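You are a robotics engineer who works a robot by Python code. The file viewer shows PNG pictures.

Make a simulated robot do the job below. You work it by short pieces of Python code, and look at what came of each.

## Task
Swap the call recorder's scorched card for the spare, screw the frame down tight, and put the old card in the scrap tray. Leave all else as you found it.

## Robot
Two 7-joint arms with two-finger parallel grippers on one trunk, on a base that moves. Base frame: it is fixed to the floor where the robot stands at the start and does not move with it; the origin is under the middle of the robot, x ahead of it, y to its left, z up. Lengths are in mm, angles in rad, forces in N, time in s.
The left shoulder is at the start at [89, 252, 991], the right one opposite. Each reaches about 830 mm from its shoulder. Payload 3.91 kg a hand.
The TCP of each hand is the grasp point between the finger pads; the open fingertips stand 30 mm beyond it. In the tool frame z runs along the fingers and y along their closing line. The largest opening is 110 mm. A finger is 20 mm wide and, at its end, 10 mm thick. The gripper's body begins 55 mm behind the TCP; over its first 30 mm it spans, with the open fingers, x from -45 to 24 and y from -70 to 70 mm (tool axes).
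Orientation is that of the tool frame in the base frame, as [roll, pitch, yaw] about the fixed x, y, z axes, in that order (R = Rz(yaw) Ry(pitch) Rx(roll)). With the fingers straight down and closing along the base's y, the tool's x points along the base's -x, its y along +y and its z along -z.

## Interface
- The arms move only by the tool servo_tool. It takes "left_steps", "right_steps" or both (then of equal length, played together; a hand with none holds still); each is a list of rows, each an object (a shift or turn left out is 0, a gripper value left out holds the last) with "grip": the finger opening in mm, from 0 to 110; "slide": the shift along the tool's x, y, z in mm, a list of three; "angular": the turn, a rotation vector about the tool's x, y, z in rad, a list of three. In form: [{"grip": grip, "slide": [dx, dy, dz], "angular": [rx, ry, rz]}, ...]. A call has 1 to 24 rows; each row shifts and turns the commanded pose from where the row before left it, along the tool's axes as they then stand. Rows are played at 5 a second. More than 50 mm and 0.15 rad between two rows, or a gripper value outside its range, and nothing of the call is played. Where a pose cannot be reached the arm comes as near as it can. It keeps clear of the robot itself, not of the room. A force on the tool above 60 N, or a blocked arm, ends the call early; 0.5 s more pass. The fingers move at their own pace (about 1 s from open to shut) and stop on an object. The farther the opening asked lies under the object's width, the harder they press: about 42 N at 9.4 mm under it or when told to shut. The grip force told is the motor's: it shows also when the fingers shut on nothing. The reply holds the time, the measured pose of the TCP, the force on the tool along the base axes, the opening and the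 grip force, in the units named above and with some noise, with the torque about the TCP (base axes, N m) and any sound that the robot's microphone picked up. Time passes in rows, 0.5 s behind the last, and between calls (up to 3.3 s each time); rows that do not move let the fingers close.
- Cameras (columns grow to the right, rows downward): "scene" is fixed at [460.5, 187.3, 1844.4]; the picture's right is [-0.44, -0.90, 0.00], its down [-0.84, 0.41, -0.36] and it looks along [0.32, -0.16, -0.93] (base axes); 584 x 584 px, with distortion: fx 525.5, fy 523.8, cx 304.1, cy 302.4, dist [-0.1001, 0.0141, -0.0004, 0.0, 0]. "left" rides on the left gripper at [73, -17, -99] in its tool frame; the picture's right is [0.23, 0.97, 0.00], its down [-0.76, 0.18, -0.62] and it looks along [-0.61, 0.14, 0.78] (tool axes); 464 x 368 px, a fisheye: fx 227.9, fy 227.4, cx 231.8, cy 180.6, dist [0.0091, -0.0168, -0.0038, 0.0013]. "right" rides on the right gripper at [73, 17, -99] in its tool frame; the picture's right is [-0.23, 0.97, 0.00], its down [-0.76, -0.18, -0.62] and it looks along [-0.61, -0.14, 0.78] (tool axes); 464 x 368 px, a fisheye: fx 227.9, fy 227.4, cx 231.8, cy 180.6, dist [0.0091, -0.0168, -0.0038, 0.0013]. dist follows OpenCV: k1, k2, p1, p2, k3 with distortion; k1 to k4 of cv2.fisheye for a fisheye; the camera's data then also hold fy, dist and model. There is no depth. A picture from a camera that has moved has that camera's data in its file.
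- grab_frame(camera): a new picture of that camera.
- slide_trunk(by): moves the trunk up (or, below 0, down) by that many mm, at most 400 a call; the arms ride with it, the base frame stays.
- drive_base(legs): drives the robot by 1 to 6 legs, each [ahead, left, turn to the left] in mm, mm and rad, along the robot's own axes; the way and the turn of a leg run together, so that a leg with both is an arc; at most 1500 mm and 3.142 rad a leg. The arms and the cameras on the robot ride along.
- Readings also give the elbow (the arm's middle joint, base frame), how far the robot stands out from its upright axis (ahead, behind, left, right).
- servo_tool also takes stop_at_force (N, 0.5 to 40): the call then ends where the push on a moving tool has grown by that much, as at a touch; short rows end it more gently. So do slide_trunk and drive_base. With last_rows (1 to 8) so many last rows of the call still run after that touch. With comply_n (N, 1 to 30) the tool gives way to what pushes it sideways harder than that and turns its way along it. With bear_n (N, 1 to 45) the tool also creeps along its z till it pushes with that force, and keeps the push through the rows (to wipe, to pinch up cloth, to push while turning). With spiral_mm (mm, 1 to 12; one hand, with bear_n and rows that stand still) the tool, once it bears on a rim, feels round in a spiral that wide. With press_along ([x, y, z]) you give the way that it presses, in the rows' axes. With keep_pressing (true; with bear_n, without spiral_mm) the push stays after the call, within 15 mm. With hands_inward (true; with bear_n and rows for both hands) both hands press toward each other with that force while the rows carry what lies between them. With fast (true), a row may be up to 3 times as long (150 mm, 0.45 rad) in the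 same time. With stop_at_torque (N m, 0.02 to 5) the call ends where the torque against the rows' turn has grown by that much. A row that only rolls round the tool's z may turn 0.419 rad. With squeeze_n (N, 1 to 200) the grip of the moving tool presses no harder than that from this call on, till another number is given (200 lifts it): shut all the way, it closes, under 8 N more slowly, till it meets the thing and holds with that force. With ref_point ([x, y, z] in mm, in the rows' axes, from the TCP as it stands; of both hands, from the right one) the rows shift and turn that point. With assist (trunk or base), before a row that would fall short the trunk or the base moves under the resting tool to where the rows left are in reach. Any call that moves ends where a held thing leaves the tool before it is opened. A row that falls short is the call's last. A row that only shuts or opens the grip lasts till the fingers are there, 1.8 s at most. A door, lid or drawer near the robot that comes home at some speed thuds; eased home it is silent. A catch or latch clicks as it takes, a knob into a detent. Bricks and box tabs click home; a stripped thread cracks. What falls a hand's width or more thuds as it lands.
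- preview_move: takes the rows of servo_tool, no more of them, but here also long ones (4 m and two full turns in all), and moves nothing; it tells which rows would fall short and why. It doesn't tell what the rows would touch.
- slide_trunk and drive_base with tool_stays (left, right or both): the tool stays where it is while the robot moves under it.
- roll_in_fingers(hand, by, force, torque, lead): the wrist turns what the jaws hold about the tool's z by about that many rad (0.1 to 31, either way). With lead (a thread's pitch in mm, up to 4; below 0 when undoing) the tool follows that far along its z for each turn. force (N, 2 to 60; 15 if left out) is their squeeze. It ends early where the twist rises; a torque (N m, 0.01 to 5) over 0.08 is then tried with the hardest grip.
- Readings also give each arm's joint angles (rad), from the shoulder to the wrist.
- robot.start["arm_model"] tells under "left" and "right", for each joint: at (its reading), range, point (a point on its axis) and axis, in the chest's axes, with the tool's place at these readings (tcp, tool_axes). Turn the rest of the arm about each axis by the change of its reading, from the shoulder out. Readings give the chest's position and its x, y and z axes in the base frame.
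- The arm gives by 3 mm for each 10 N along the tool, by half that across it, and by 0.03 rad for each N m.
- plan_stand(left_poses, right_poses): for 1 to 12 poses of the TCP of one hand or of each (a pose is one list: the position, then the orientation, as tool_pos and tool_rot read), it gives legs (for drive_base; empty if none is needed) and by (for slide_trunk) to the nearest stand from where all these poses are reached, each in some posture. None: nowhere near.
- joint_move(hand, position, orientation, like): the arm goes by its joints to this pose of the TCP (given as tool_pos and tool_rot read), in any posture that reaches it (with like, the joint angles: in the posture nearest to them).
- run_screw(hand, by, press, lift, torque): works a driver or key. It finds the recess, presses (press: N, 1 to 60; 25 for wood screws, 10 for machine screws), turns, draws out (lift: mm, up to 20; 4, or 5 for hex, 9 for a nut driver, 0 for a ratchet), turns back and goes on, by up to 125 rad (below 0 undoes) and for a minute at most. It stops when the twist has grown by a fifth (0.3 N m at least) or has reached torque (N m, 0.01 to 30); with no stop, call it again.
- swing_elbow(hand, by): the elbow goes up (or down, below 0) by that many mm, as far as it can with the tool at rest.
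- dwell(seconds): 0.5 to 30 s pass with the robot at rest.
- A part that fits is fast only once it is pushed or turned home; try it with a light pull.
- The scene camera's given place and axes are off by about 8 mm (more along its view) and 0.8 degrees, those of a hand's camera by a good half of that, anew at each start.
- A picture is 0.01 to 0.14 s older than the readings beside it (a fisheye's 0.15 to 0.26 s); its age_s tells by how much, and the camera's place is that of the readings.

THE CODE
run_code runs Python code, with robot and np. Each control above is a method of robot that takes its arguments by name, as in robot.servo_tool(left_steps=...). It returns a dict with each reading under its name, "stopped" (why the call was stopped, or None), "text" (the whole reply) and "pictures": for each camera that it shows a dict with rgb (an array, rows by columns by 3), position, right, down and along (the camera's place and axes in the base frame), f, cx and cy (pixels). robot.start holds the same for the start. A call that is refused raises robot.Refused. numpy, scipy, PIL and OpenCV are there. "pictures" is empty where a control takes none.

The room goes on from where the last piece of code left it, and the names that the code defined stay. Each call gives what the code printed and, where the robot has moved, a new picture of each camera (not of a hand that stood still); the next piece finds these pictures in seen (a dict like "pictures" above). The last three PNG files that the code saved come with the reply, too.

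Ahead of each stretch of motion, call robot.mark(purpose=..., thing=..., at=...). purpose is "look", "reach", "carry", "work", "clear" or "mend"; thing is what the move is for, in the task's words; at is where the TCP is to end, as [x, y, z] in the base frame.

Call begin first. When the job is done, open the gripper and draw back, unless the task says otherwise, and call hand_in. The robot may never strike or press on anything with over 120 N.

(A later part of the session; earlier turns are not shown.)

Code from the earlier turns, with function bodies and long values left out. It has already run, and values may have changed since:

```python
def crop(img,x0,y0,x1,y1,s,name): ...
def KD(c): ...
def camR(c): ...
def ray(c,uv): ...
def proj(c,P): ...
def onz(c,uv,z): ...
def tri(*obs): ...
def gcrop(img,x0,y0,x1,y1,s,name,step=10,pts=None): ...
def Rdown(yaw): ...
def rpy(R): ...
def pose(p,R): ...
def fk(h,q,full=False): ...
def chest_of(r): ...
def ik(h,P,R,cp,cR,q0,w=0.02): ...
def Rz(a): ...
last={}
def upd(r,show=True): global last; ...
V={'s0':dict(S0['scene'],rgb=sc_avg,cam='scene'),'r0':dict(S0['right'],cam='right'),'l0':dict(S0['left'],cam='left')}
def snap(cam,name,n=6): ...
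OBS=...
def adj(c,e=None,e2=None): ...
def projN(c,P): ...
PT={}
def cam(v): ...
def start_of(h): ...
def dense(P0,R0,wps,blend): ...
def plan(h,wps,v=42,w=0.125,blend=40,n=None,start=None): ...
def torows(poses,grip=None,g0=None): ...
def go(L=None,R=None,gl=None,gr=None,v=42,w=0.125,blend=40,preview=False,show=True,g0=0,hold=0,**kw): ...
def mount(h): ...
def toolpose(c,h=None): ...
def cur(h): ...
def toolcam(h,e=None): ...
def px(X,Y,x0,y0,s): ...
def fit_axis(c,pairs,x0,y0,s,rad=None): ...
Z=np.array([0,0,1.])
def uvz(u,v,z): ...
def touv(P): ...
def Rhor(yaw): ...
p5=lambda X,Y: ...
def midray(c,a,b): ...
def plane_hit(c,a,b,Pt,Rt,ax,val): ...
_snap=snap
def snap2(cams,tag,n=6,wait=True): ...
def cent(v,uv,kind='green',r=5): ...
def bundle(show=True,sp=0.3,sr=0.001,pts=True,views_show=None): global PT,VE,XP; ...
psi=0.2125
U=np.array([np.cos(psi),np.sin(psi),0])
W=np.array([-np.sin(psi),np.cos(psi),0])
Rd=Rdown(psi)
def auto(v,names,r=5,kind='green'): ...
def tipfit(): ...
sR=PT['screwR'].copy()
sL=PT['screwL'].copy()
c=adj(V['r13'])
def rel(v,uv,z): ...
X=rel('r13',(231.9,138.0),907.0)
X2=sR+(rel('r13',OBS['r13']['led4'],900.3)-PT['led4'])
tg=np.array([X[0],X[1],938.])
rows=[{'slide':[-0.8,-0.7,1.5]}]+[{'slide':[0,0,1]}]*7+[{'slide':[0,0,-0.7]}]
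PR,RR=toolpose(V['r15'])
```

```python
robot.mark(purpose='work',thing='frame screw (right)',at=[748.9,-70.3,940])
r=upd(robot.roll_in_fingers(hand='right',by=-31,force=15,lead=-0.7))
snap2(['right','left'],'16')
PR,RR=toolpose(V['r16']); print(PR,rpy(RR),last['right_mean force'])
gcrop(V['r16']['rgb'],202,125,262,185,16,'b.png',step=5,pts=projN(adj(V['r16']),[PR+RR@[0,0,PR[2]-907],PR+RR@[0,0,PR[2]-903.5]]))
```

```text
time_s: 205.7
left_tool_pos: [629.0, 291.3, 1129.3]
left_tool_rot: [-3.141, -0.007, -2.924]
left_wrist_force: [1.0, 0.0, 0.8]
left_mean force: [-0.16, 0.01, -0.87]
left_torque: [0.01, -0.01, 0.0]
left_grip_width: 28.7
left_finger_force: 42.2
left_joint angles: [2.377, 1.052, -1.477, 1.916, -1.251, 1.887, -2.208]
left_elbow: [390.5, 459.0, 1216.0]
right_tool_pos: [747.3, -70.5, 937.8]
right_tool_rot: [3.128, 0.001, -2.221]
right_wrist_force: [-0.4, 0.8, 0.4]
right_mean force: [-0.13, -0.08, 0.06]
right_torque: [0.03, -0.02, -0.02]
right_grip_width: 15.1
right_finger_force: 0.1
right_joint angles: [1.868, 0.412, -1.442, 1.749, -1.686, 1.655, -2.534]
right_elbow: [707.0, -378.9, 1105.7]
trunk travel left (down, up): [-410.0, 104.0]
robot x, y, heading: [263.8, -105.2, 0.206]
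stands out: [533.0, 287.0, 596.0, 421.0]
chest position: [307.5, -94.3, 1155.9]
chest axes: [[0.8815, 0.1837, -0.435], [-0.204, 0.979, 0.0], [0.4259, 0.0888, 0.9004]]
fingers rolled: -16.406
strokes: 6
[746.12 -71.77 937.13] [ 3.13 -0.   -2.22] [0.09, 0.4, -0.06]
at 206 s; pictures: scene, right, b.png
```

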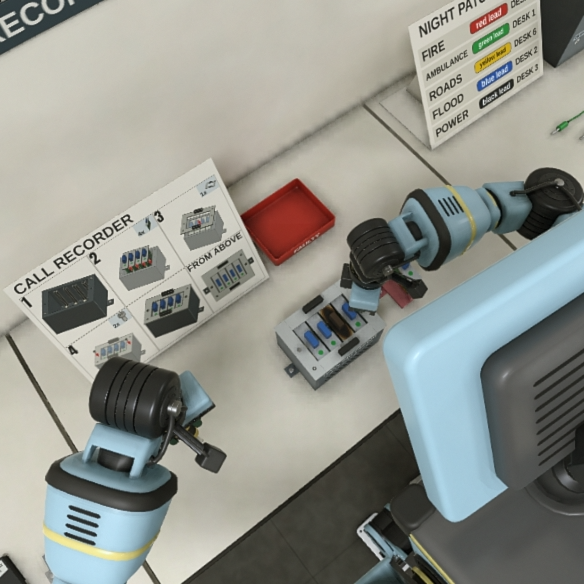

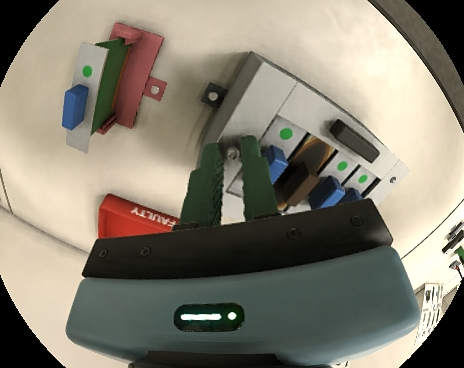

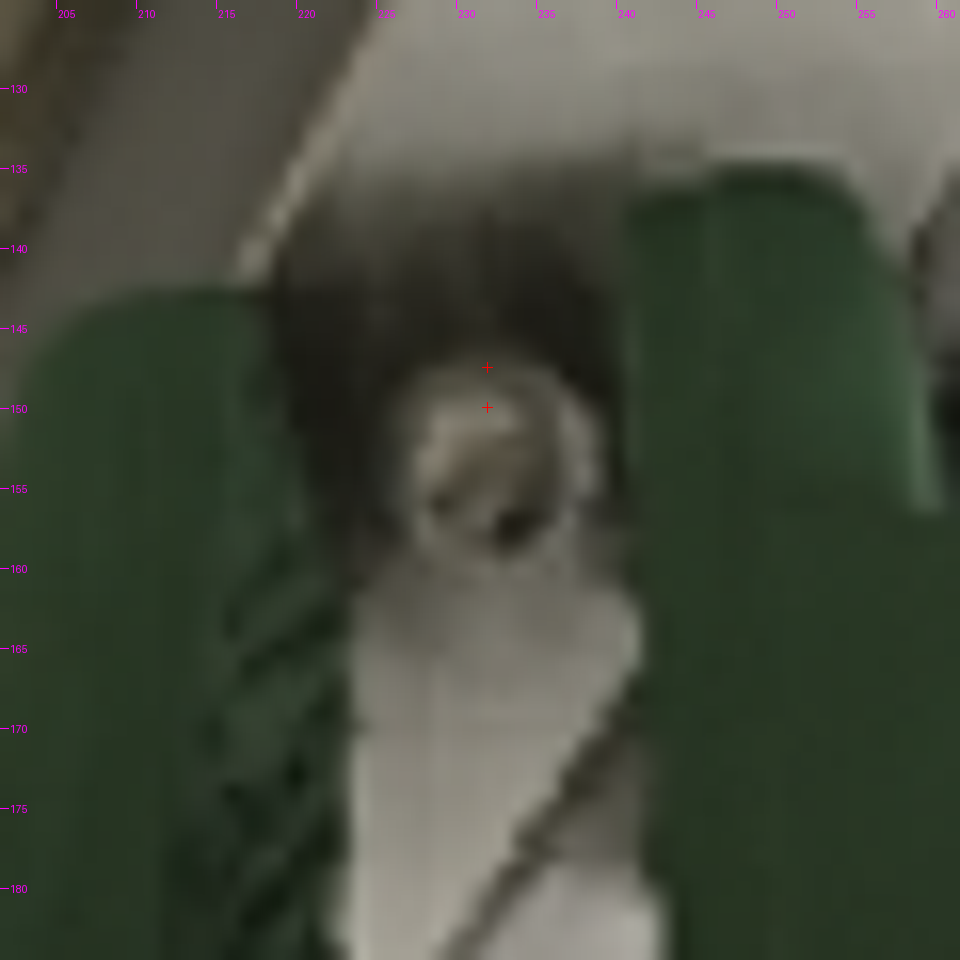

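```python
auto('r16',['led4','led2','ledspare'],8)
off=rel('r16',OBS['r16']['led4'],900.3)-PT['led4']; print('offset',off)
for z in (907,909,911):
    X=rel('r16',(232.5,153.5),z); print(X-off,RR.T@(X-PR))
print(r['text'][-200:],r['stopped'])
```

```text
r16 led4 [285.74 133.29] [ 0.11 -1.74]
r16 led2 [341.91 165.58] [ 0.4  -1.52]
r16 ledspare [86.93 70.72] [-0.82 -0.97]
offset [-1.04 -0.97  0.02]
[748.8  -68.47 906.98] [-2.91 -0.31 30.12]
[747.87 -69.26 908.98] [-1.71 -0.03 28.12]
[746.94 -70.06 910.98] [-0.51  0.26 26.13]
tands out: [533.0, 287.0, 596.0, 421.0]
chest position: [307.5, -94.3, 1155.9]
chest axes: [[0.8815, 0.1837, -0.435], [-0.204, 0.979, 0.0], [0.4259, 0.0888, 0.9004]]
fingers rolled: -16.406
strokes: 6 None
at 206 s; pictures: none, as the robot has not moved
```

```python
r=upd(robot.roll_in_fingers(hand='right',by=-31,force=15,lead=-0.7))
snap2(['right','left'],'17')
def showscrew(v,name='b.png'):
    PR,RR=toolpose(V[v]); print(PR,rpy(RR),last['right_mean force'],last['right_grip_width'])
    gcrop(V[v]['rgb'],202,115,262,175,16,name,step=5,pts=projN(toolcam('right'),[[0,0,25],[0,0,30],[0,0,35],[0,0,40]]))
showscrew('r17')
gcrop(V['l17']['rgb'],10,60,70,120,14,'a.png',step=5)
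```

```text
time_s: 220.8
left_tool_pos: [629.0, 291.3, 1129.3]
left_tool_rot: [-3.141, -0.007, -2.924]
left_wrist_force: [0.0, 0.8, -0.5]
left_torque: [0.02, 0.01, -0.02]
left_grip_width: 28.7
left_finger_force: 42.3
left_joint angles: [2.377, 1.052, -1.477, 1.916, -1.251, 1.887, -2.208]
left_elbow: [390.5, 459.0, 1216.0]
right_tool_pos: [749.5, -69.3, 942.5]
right_tool_rot: [3.128, -0.002, -2.218]
right_wrist_force: [0.3, 0.1, 0.5]
right_torque: [0.0, 0.01, 0.01]
right_grip_width: 7.8
right_finger_force: 25.3
right_joint angles: [1.869, 0.403, -1.424, 1.737, -1.681, 1.674, -2.541]
right_elbow: [706.2, -373.8, 1103.7]
trunk travel left (down, up): [-410.0, 104.0]
robot x, y, heading: [263.8, -105.2, 0.206]
stands out: [536.0, 287.0, 596.0, 419.0]
chest position: [307.5, -94.3, 1155.9]
chest axes: [[0.8815, 0.1837, -0.435], [-0.204, 0.979, 0.0], [0.4259, 0.0888, 0.9004]]
fingers rolled: -3.142
strokes: 2
stopped: it has come off its thread and is still held
[749.92 -68.3  942.69] [ 3.13 -0.   -2.22] [0.19, -0.22, 0.2] 7.8
at 221 s; pictures: scene, right, b.png, a.png
```

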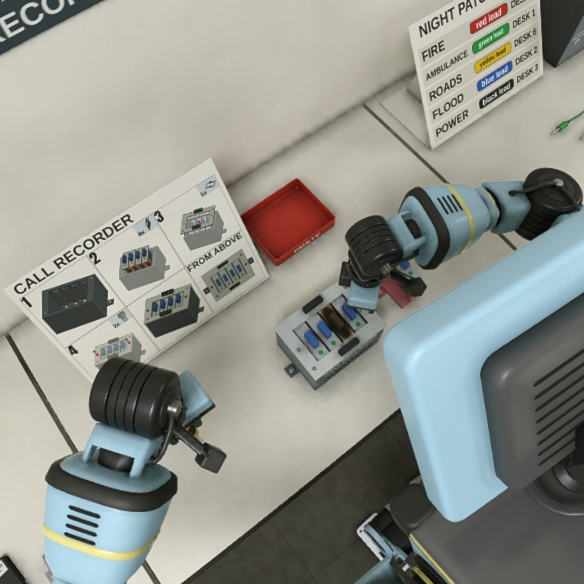

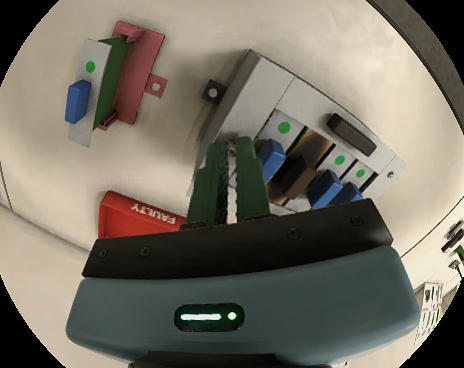

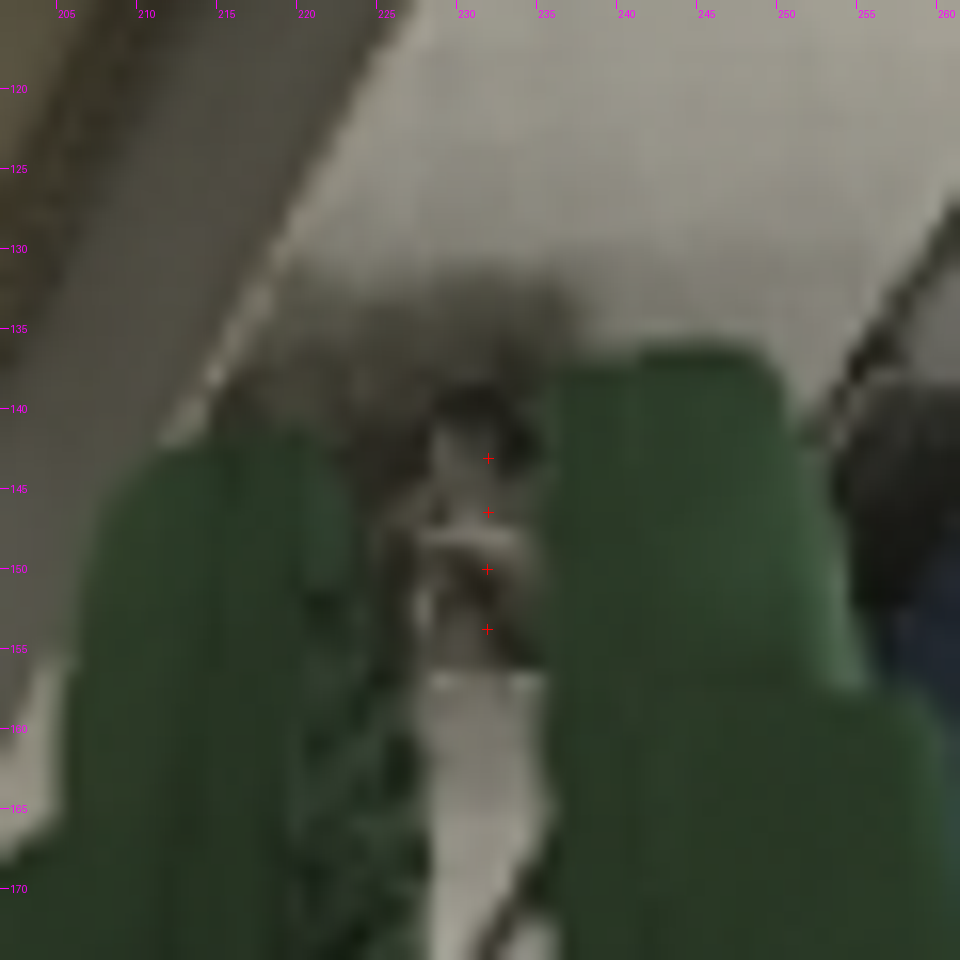

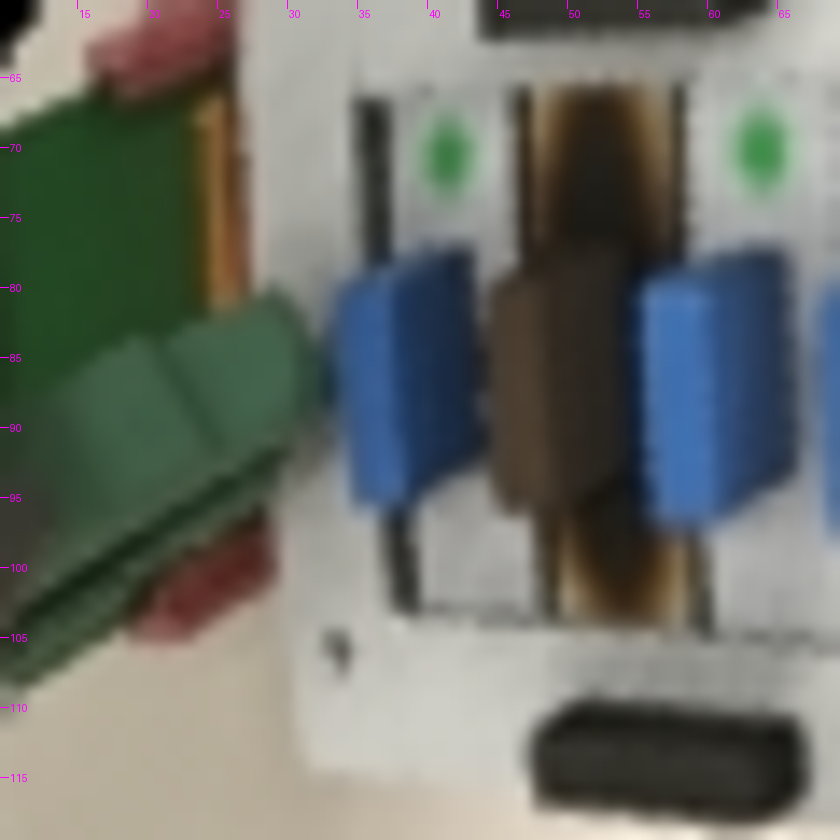

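```python
PR,RR=cur('right'); hR=PT['holeR'].copy(); hL=PT['holeL'].copy()
tg=hR+Z*(38.5+9)
wp=[(PR+Z*32,RR),(np.array([tg[0],tg[1],950.])+U*15+W*20,Rdown(psi+0.1)),(tg+Z*25,Rd),(tg,Rd)]
for P_,R_ in plan('right',wp,blend=25,v=35): print(touv(P_+R_@[0,0,39]))
go(R=wp,blend=25,v=35,preview=True)
robot.mark(purpose='carry',thing='frame screw (right)',at=[float(hR[0]),float(hR[1]),840])
r=go(R=wp,blend=25,v=35)
snap2(['right'],'18'); showscrew('r18')
```

```text
[482.43 -66.13 903.69]
[482.43 -66.13 917.4 ]
[471.45 -78.86 932.72]
[ 449.87 -103.9   928.21]
[ 428.28 -128.95  923.26]
[ 406.68 -154.01  918.3 ]
[ 385.12 -179.06  912.51]
[ 370.16 -197.21  889.16]
[ 363.25 -206.42  856.89]
[ 359.84 -210.96  830.17]
[ 359.84 -210.96  816.46]
10 rows; every row is in reach
right n 10 pos [ 659.19 -236.44  854.98] err [-0.85 -0.92 -0.48] rot err mrad [-0.61 -1.11 -1.41] F [0.0, -1.0, 0.3] T [-0.03, -0.02, -0.01] grip 7.8 25.9 q [1.599, 0.939, -1.513, 2.283, -1.932, 1.522, -1.801]
stopped: None | t 223.9 | extra: ["right joints allow a turn about the tool's z of: [5.061, -1.222]"]
[ 659.68 -234.61  853.  ] [ 3.14  0.   -2.93] [-0.02, 0.1, 0.01] 7.8
at 224 s; pictures: scene, right, b.png
```

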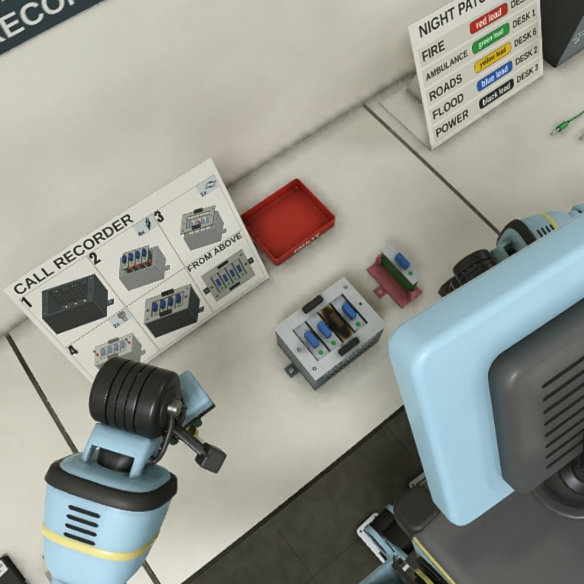

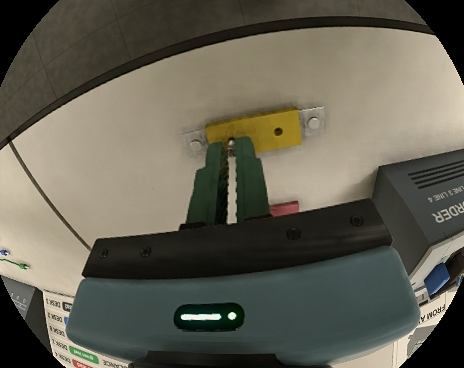

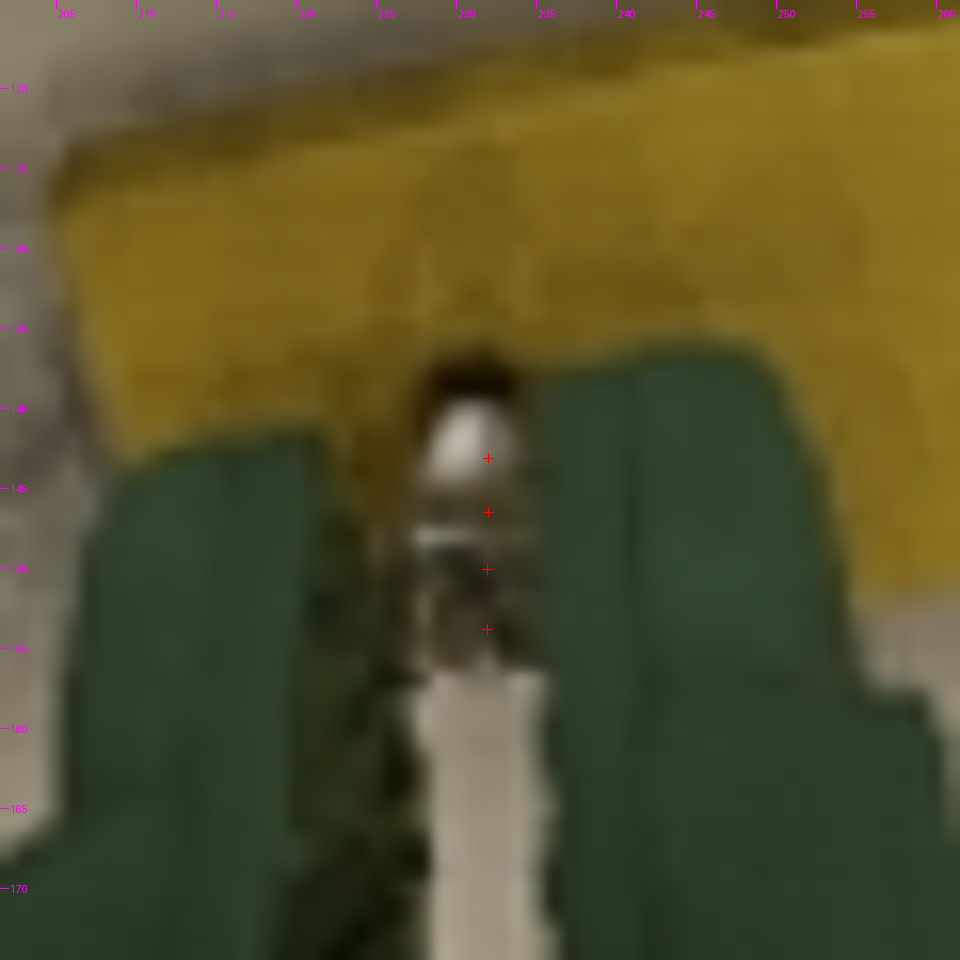

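```python
v='r18'; PR,RR=toolpose(V[v]); c=adj(V[v])
q=cent(v,projN(c,hL)[0],'dark',6); q=cent(v,q,'dark',6); print(q,projN(c,hL))
XL=rel(v,q,808.0); XR=XL+(hR-hL); print(XL-hL,'holeR in tool',RR.T@(XR-PR),projN(c,XR))
gcrop(V[v]['rgb'],215,110,305,165,12,'a.png',step=5,pts=[q,projN(c,XR)[0]])
tc=toolcam('right')
for z in (38,40,42):
    o,d=ray(tc,(231,141.9)); print(o+d*(z-o[2])/d[2])
for z in (26,27,28):
    o,d=ray(tc,(231,152.3)); print(o+d*(z-o[2])/d[2])
auto('r17',['led4','led2'],8); P7,R7=toolpose(V['r17'])
off=rel('r17',OBS['r17']['led4'],900.3)-PT['led4']; print(off,R7.T@(np.array([747.5,-69.8,904])+off-P7))
```

```text
(277.8973362815399, 131.09891646518292) [[277.47 131.59]]
[-0.44  0.28  0.05] holeR in tool [ 0.22 -0.63 44.98] [[231.18 139.9 ]]
[ 2.28 -0.22 38.  ]
[ 1.21 -0.49 40.  ]
[ 0.15 -0.76 42.  ]
[ 0.75 -0.5  26.  ]
[ 0.16 -0.65 27.  ]
[-0.44 -0.8  28.  ]
r17 led4 [283.71 127.16] [-0.68  1.66]
r17 led2 [339.44 159.69] [-0.82  1.24]
[1.28 0.57 0.02] [ 1.23 -0.24 38.68]
at 224 s; pictures: a.png
```

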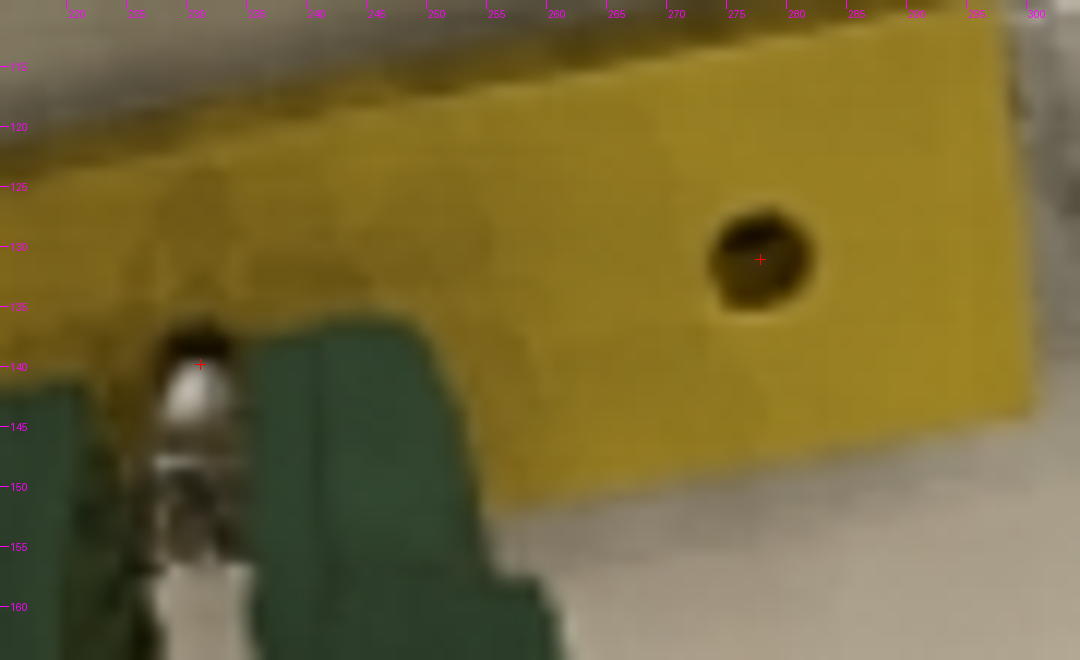

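```python
rows=[{'slide':[-0.5,0,2]}]+[{'slide':[0,0,2]}]*5+[{'slide':[0,0,1]}]*5
r=upd(robot.servo_tool(right_steps=rows,stop_at_force=3),False); print(r['stopped'])
snap2(['right'],'19'); showscrew('r19')
```

```text
stopped in row 10 (right hand): the force on the tool changed by as much as was asked; the commanded pose now lies on the row's line, as far along as the tool got
[ 659.48 -236.26  840.29] [ 3.14  0.   -2.93] [0.13, 0.07, 0.21] 7.8
at 227 s; pictures: scene, right, b.png
```

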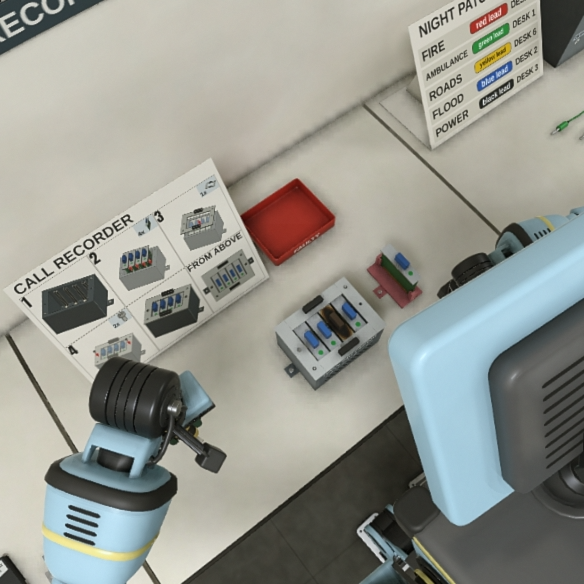

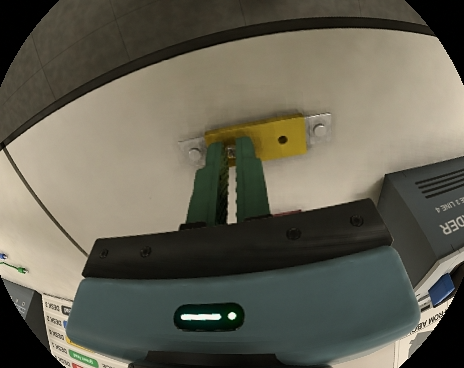

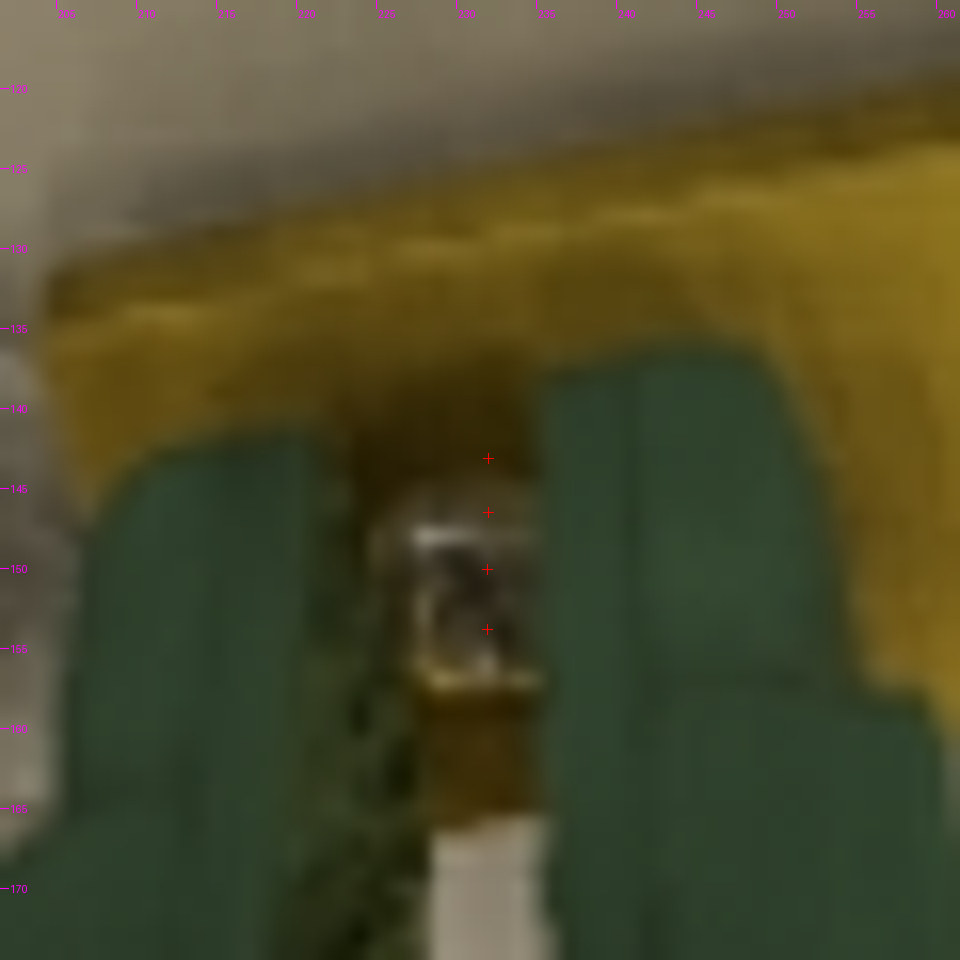

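```python
STAND={'R':toolpose(V['r19'])}
def snap3(cams,tag,n=6):
    for cm in cams: _snap(cm,cm[0]+tag,n)
robot.mark(purpose='clear',thing='frame screw (right)',at=[659.5,-236.3,860])
r=upd(robot.servo_tool(right_steps=[{'grip':18}]),False)
PR,RR=cur('right')
tg=np.array([sL[0]+.8,sL[1]+.5,941.])
wp=[(PR+Z*135,Rd),(np.array([tg[0],tg[1],978.]),Rd),(tg,Rd)]
for P_,R_ in plan('right',wp,blend=30,v=40): print(touv(P_+R_@[0,0,30]))
go(R=wp,blend=30,v=40,preview=True)
robot.mark(purpose='reach',thing='frame screw (left)',at=[float(sL[0]),float(sL[1]),935])
r=go(R=wp,blend=30,v=40,hold=3)
snap3(['right','left'],'20'); showscrew('r20') if 'right_mean force' in last else None
```

```text
[ 358.43 -211.34  810.63]
[ 358.43 -211.33  825.76]
[ 358.43 -211.32  856.  ]
[ 358.43 -211.31  893.8 ]
[ 359.52 -208.68  931.23]
[ 371.93 -179.01  945.9 ]
[ 386.51 -144.13  946.18]
[ 401.1  -109.26  946.46]
[415.68 -74.38 946.74]
[430.27 -39.51 947.03]
[444.85  -4.63 947.31]
[459.44  30.24 947.59]
[474.    65.07 946.79]
[480.43  80.45 926.12]
[480.43  80.45 911.  ]
14 rows; every row is in reach
right n 17 pos [715.67  74.53 941.27] err [-0.79 -0.24  0.27] rot err mrad [-0.43 -0.86  0.61] F [0.5, 0.0, 1.3] T [-0.02, 0.03, -0.01] grip 18.3 0.1 q [1.852, -0.024, -1.457, 1.367, -1.742, 1.655, -1.775]
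stopped: None | t 231.4 | extra: ['left_mean force: [0.0, 0.25, -0.59]', 'right_mean force: [0.01, 0.11, 0.21]', "right joints allow a turn about the tool's z of: [4.887, -1.222]"]
[715.67  74.53 941.27] [-3.14  0.   -2.93] [0.01, 0.11, 0.21] 18.3
at 231 s; pictures: scene, right, b.png
```

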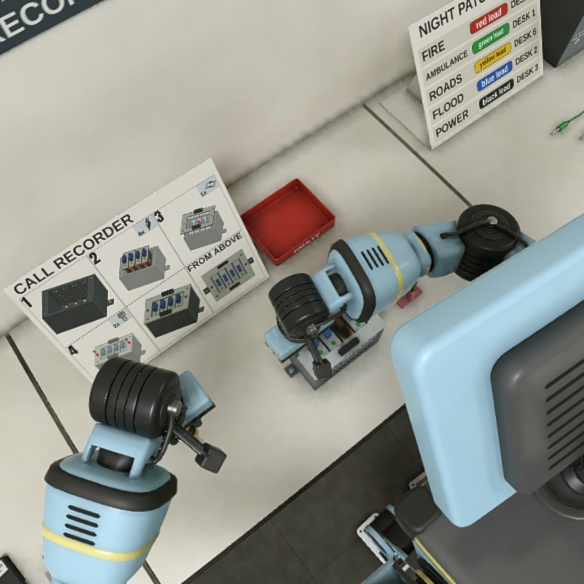

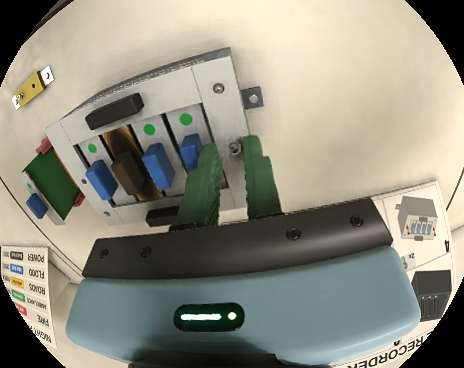

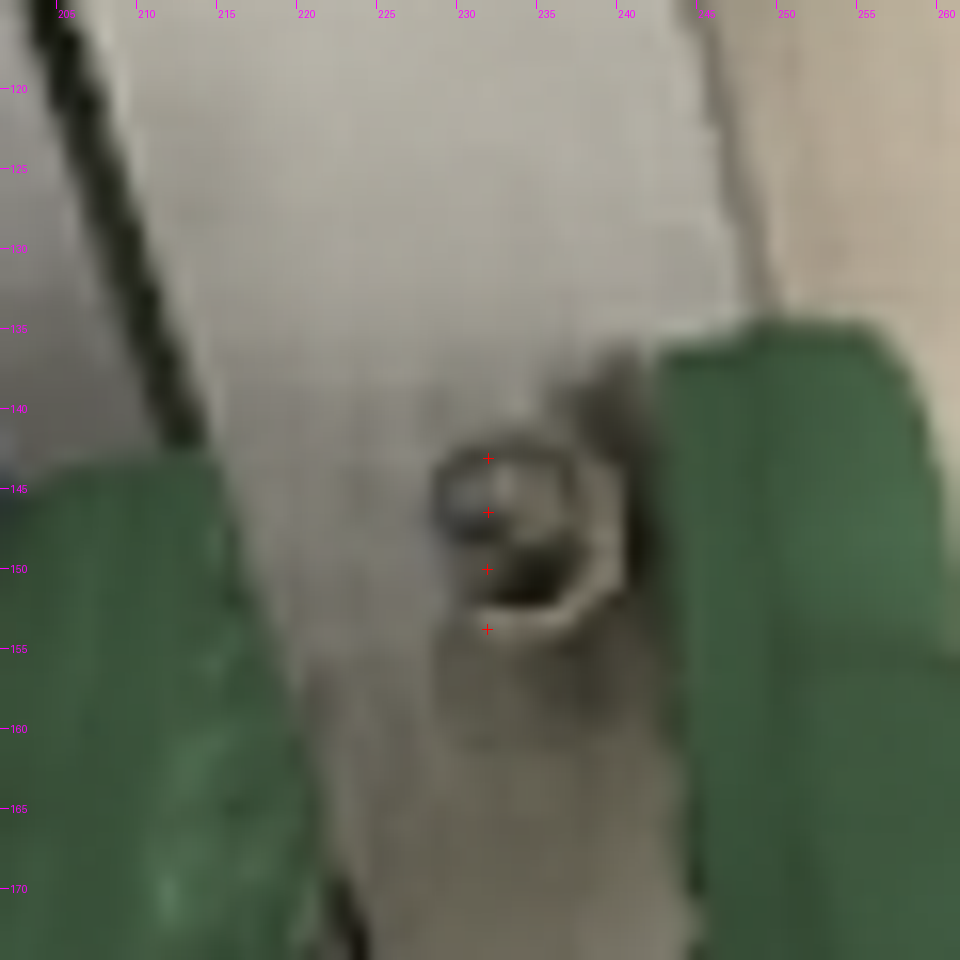

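```python
def intool(uv,z,h='right'):
    o,d=ray(toolcam(h),uv); return o+d*(z-o[2])/d[2]
ref=intool((231.3,150.5),934.9-907); X=intool((234.7,148.0),941.3-907); print(ref,X)
d=X-[0.3,-0.4,0]
rows=[{'slide':[float(d[0]),float(d[1]),2]},{'slide':[0,0,2]}]+[{'slide':[0,0,1]}]*7+[{'slide':[0,0,-0.7]},{'slide':[0,0,0]},{'slide':[0,0,0]}]
r=upd(robot.servo_tool(right_steps=rows,stop_at_force=3,last_rows=3),False); print([l for l in r['text'].split('\n') if 'touch' in l])
snap3(['right'],'21'); showscrew('r21')
```

```text
[ 1.   -0.24 27.9 ] [-1.24  1.69 34.3 ]
['a touch in row 9; it went on from row 10']
[719.39  77.45 934.7 ] [-3.14  0.   -2.93] [0.03, 0.25, 0.46] 18.3
at 234 s; pictures: scene, right, b.png
```

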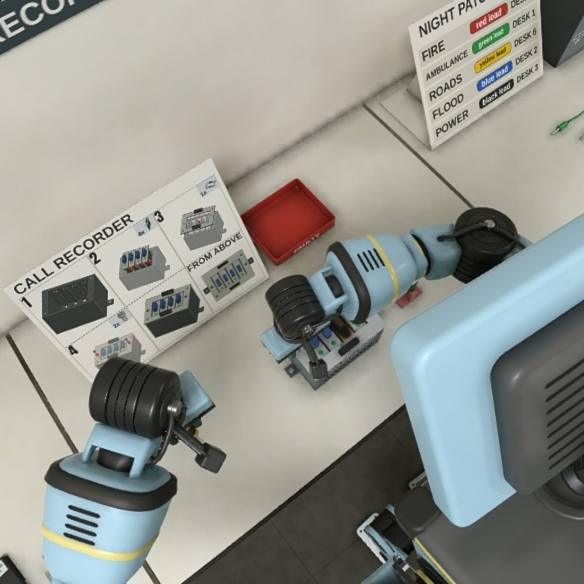

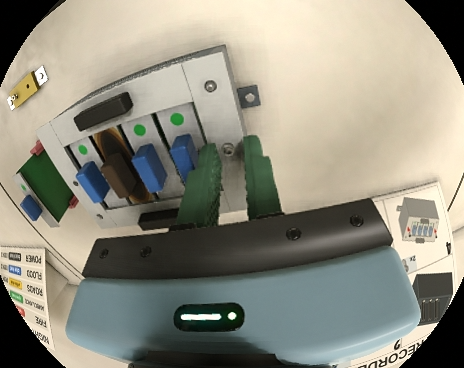

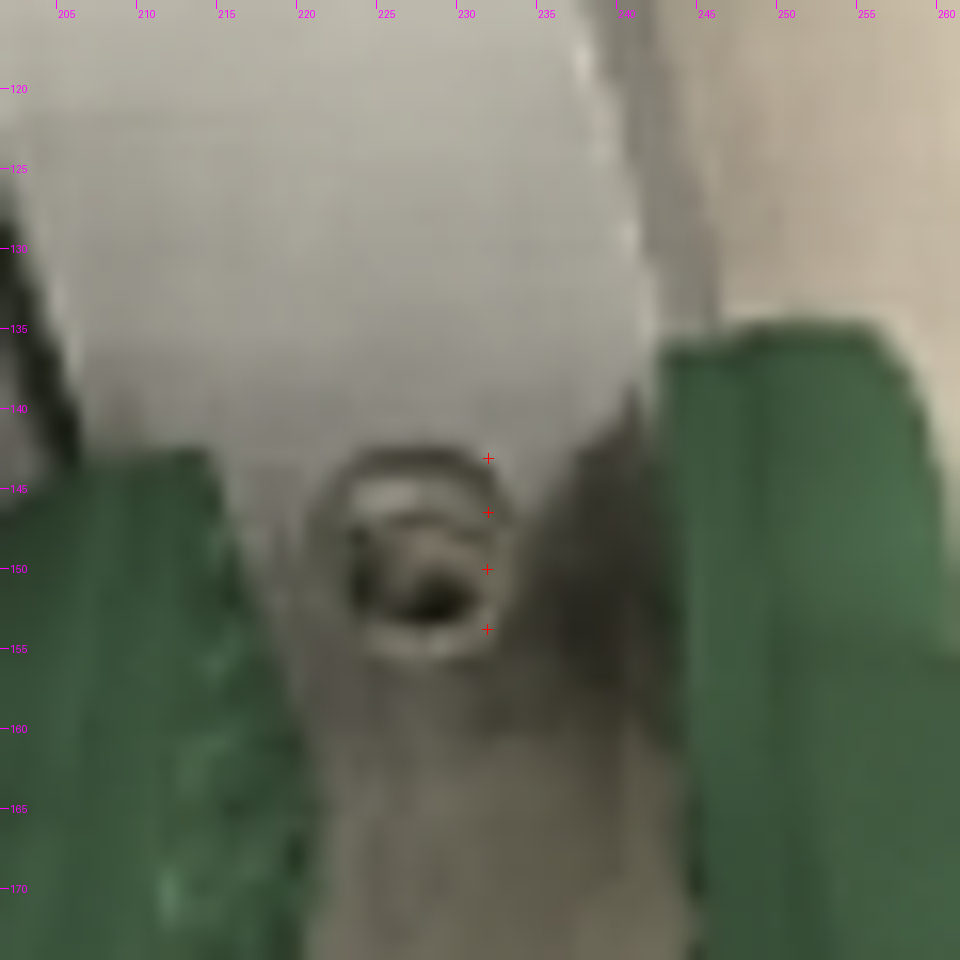

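```python
X=intool((227.6,149.3),27.8); print(X); d=X-[0.5,-0.4,0]
r=upd(robot.servo_tool(right_steps=[{'slide':[float(d[0]),float(d[1]),0]}]+[{'slide':[0,0,0]}]*3),False)
snap3(['right'],'22'); showscrew('r22'); print(last['right_tool_pos'])
```

```text
[ 2.58 -2.47 27.8 ]
[717.73  74.68 935.18] [ 3.14  0.   -2.93] [0.3, -0.08, 0.58] 18.3
[716.6, 75.2, 934.3]
at 235 s; pictures: scene, b.png
```

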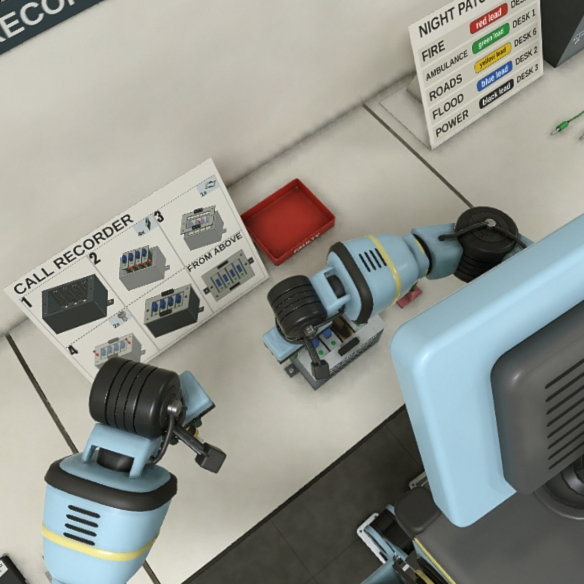

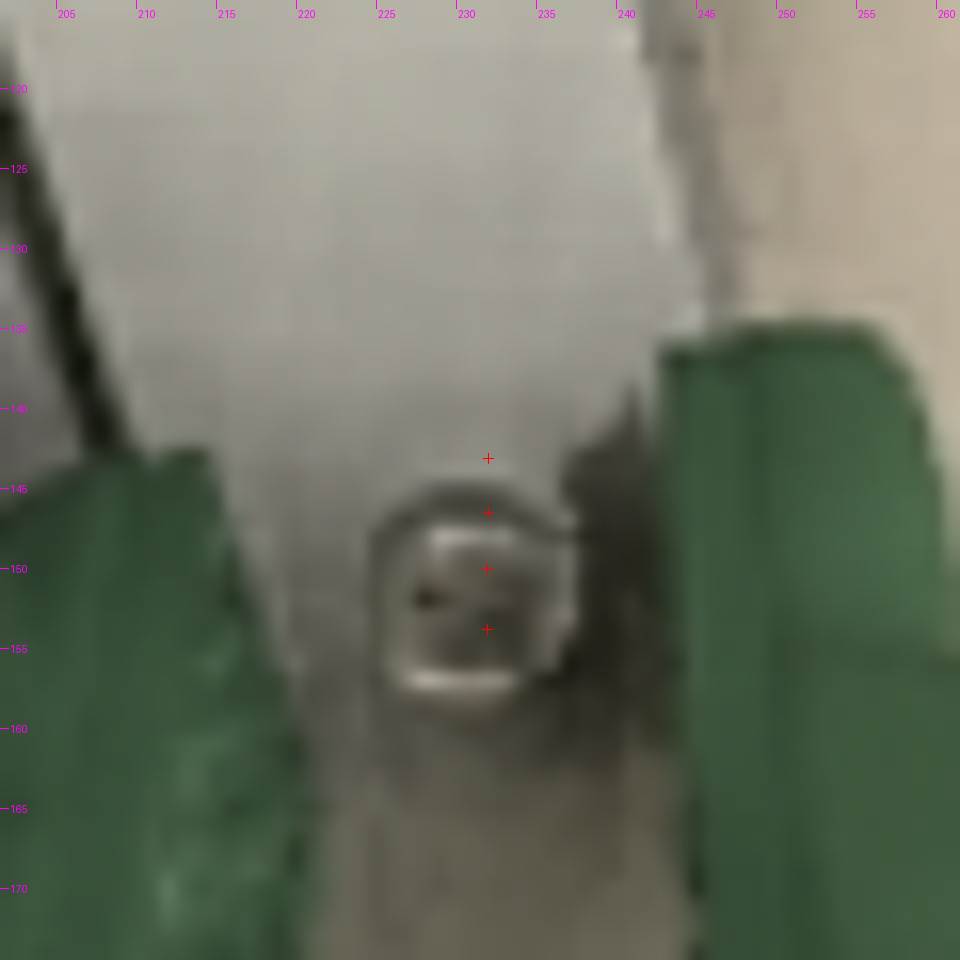

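```python
robot.mark(purpose='work',thing='frame screw (left)',at=[717.2,74.9,940])
r=upd(robot.roll_in_fingers(hand='right',by=-31,force=15,lead=-0.7),False); print(r['text'][-110:],r['stopped'],r['right_tool_pos'],r['right_grip_width'])
snap2(['right'],'23'); showscrew('r23')
```

```text
[[0.8894, 0.1854, -0.4178], [-0.204, 0.979, 0.0], [0.409, 0.0853, 0.9085]]
fingers rolled: -16.581
strokes: 6 None [715.6, 75.4, 937.1] 14.7
[716.07  74.57 936.63] [ 3.14 -0.01 -2.05] [0.13, 0.32, 0.24] 14.7
at 299 s; pictures: scene, right, b.png
```

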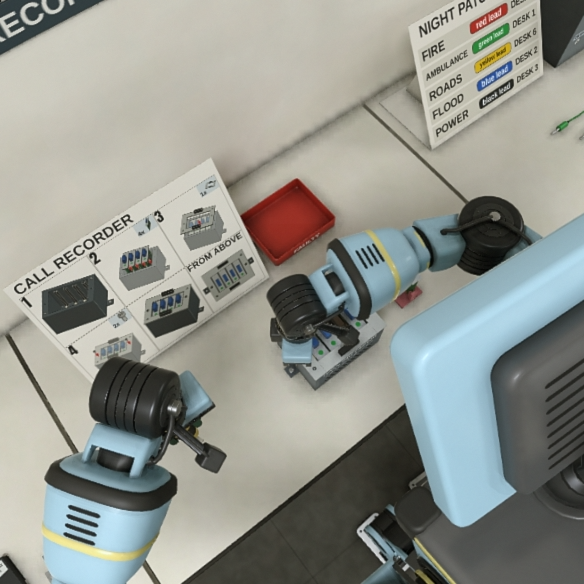

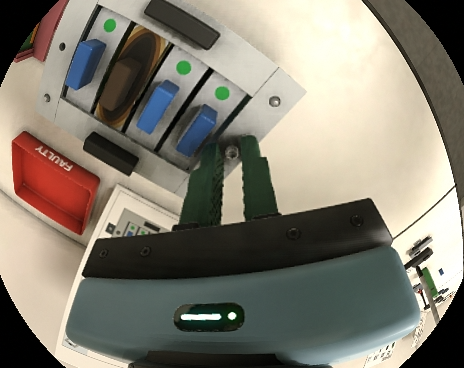

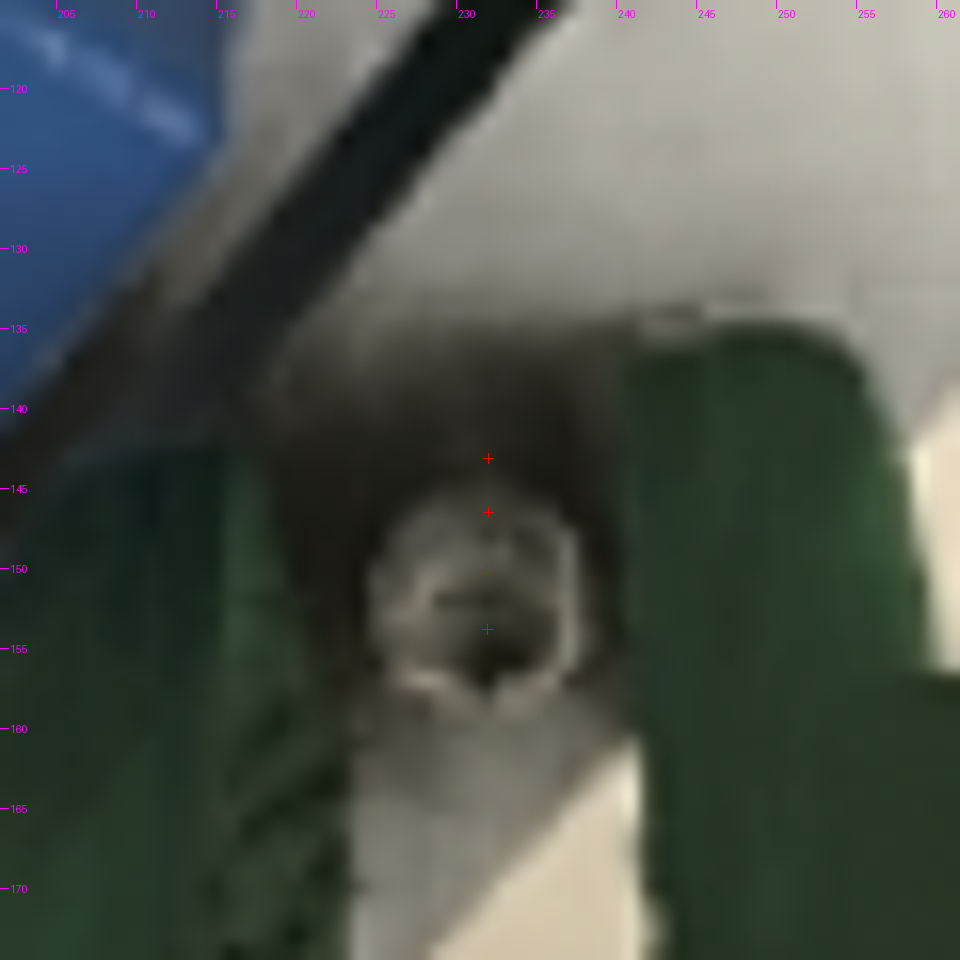

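```python
r=upd(robot.roll_in_fingers(hand='right',by=-31,force=15,lead=-0.7),False); print(r['text'][-110:],r['stopped'],r['right_tool_pos'],r['right_grip_width'])
snap2(['right'],'24'); showscrew('r24')
```

```text
.409, 0.0853, 0.9085]]
fingers rolled: -6.283
strokes: 3
stopped: it has come off its thread and is still held it has come off its thread and is still held [717.3, 74.3, 942.2] 7.6
[717.86  74.59 942.06] [ 3.14 -0.01 -2.04] [-0.22, -0.07, -0.08] 7.6
at 325 s; pictures: scene, right, b.png
```

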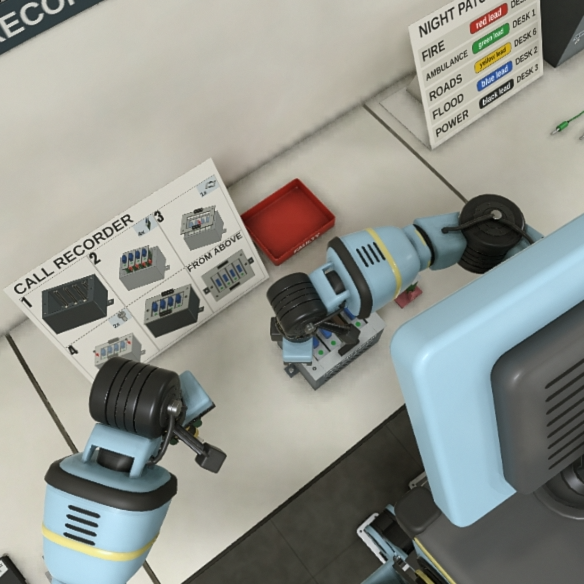

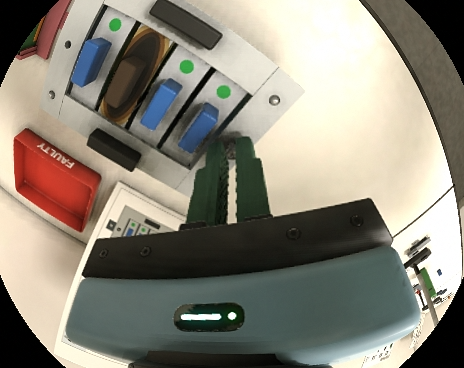

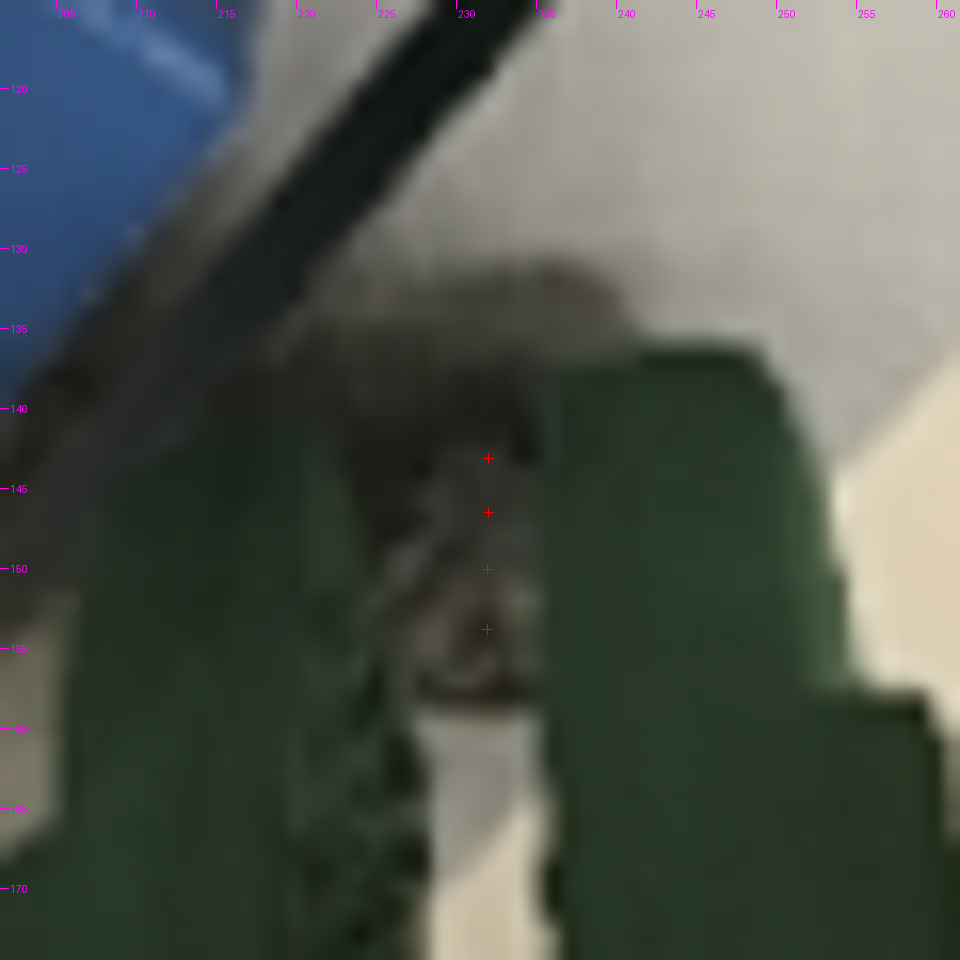

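```python
PR,RR=cur('right')
tg=hL+Z*(40+6)
wp=[(PR+Z*42,RR),(np.array([tg[0],tg[1],975.]),Rd),(tg,Rd)]
go(R=wp,blend=25,v=38,preview=True)
robot.mark(purpose='carry',thing='frame screw (left)',at=[float(hL[0]),float(hL[1]),840])
r=go(R=wp,blend=25,v=38,hold=4)
snap3(['right'],'25'); showscrew('r25'); gcrop(V['r25']['rgb'],150,110,270,175,9,'a.png',step=5)
```

```text
13 rows; every row is in reach
right n 17 pos [ 650.4  -202.08  853.89] err [-2.28 -1.58 -0.06] rot err mrad [ 3.86 -1.19  0.26] F [0.3, -0.2, 0.4] T [0.05, -0.05, -0.04] grip 7.6 27.3 q [1.751, 0.82, -1.688, 2.264, -1.902, 1.449, -1.676]
stopped: None | t 328.5 | extra: ['left_mean force: [-0.01, 0.08, -1.03]', 'right_mean force: [0.15, -0.16, -0.34]', "right joints allow a turn about the tool's z of: [4.887, -1.396]"]
[ 650.4  -202.08  853.89] [ 3.14  0.   -2.93] [0.15, -0.16, -0.34] 7.6
at 329 s; pictures: scene, right, b.png, a.png
```

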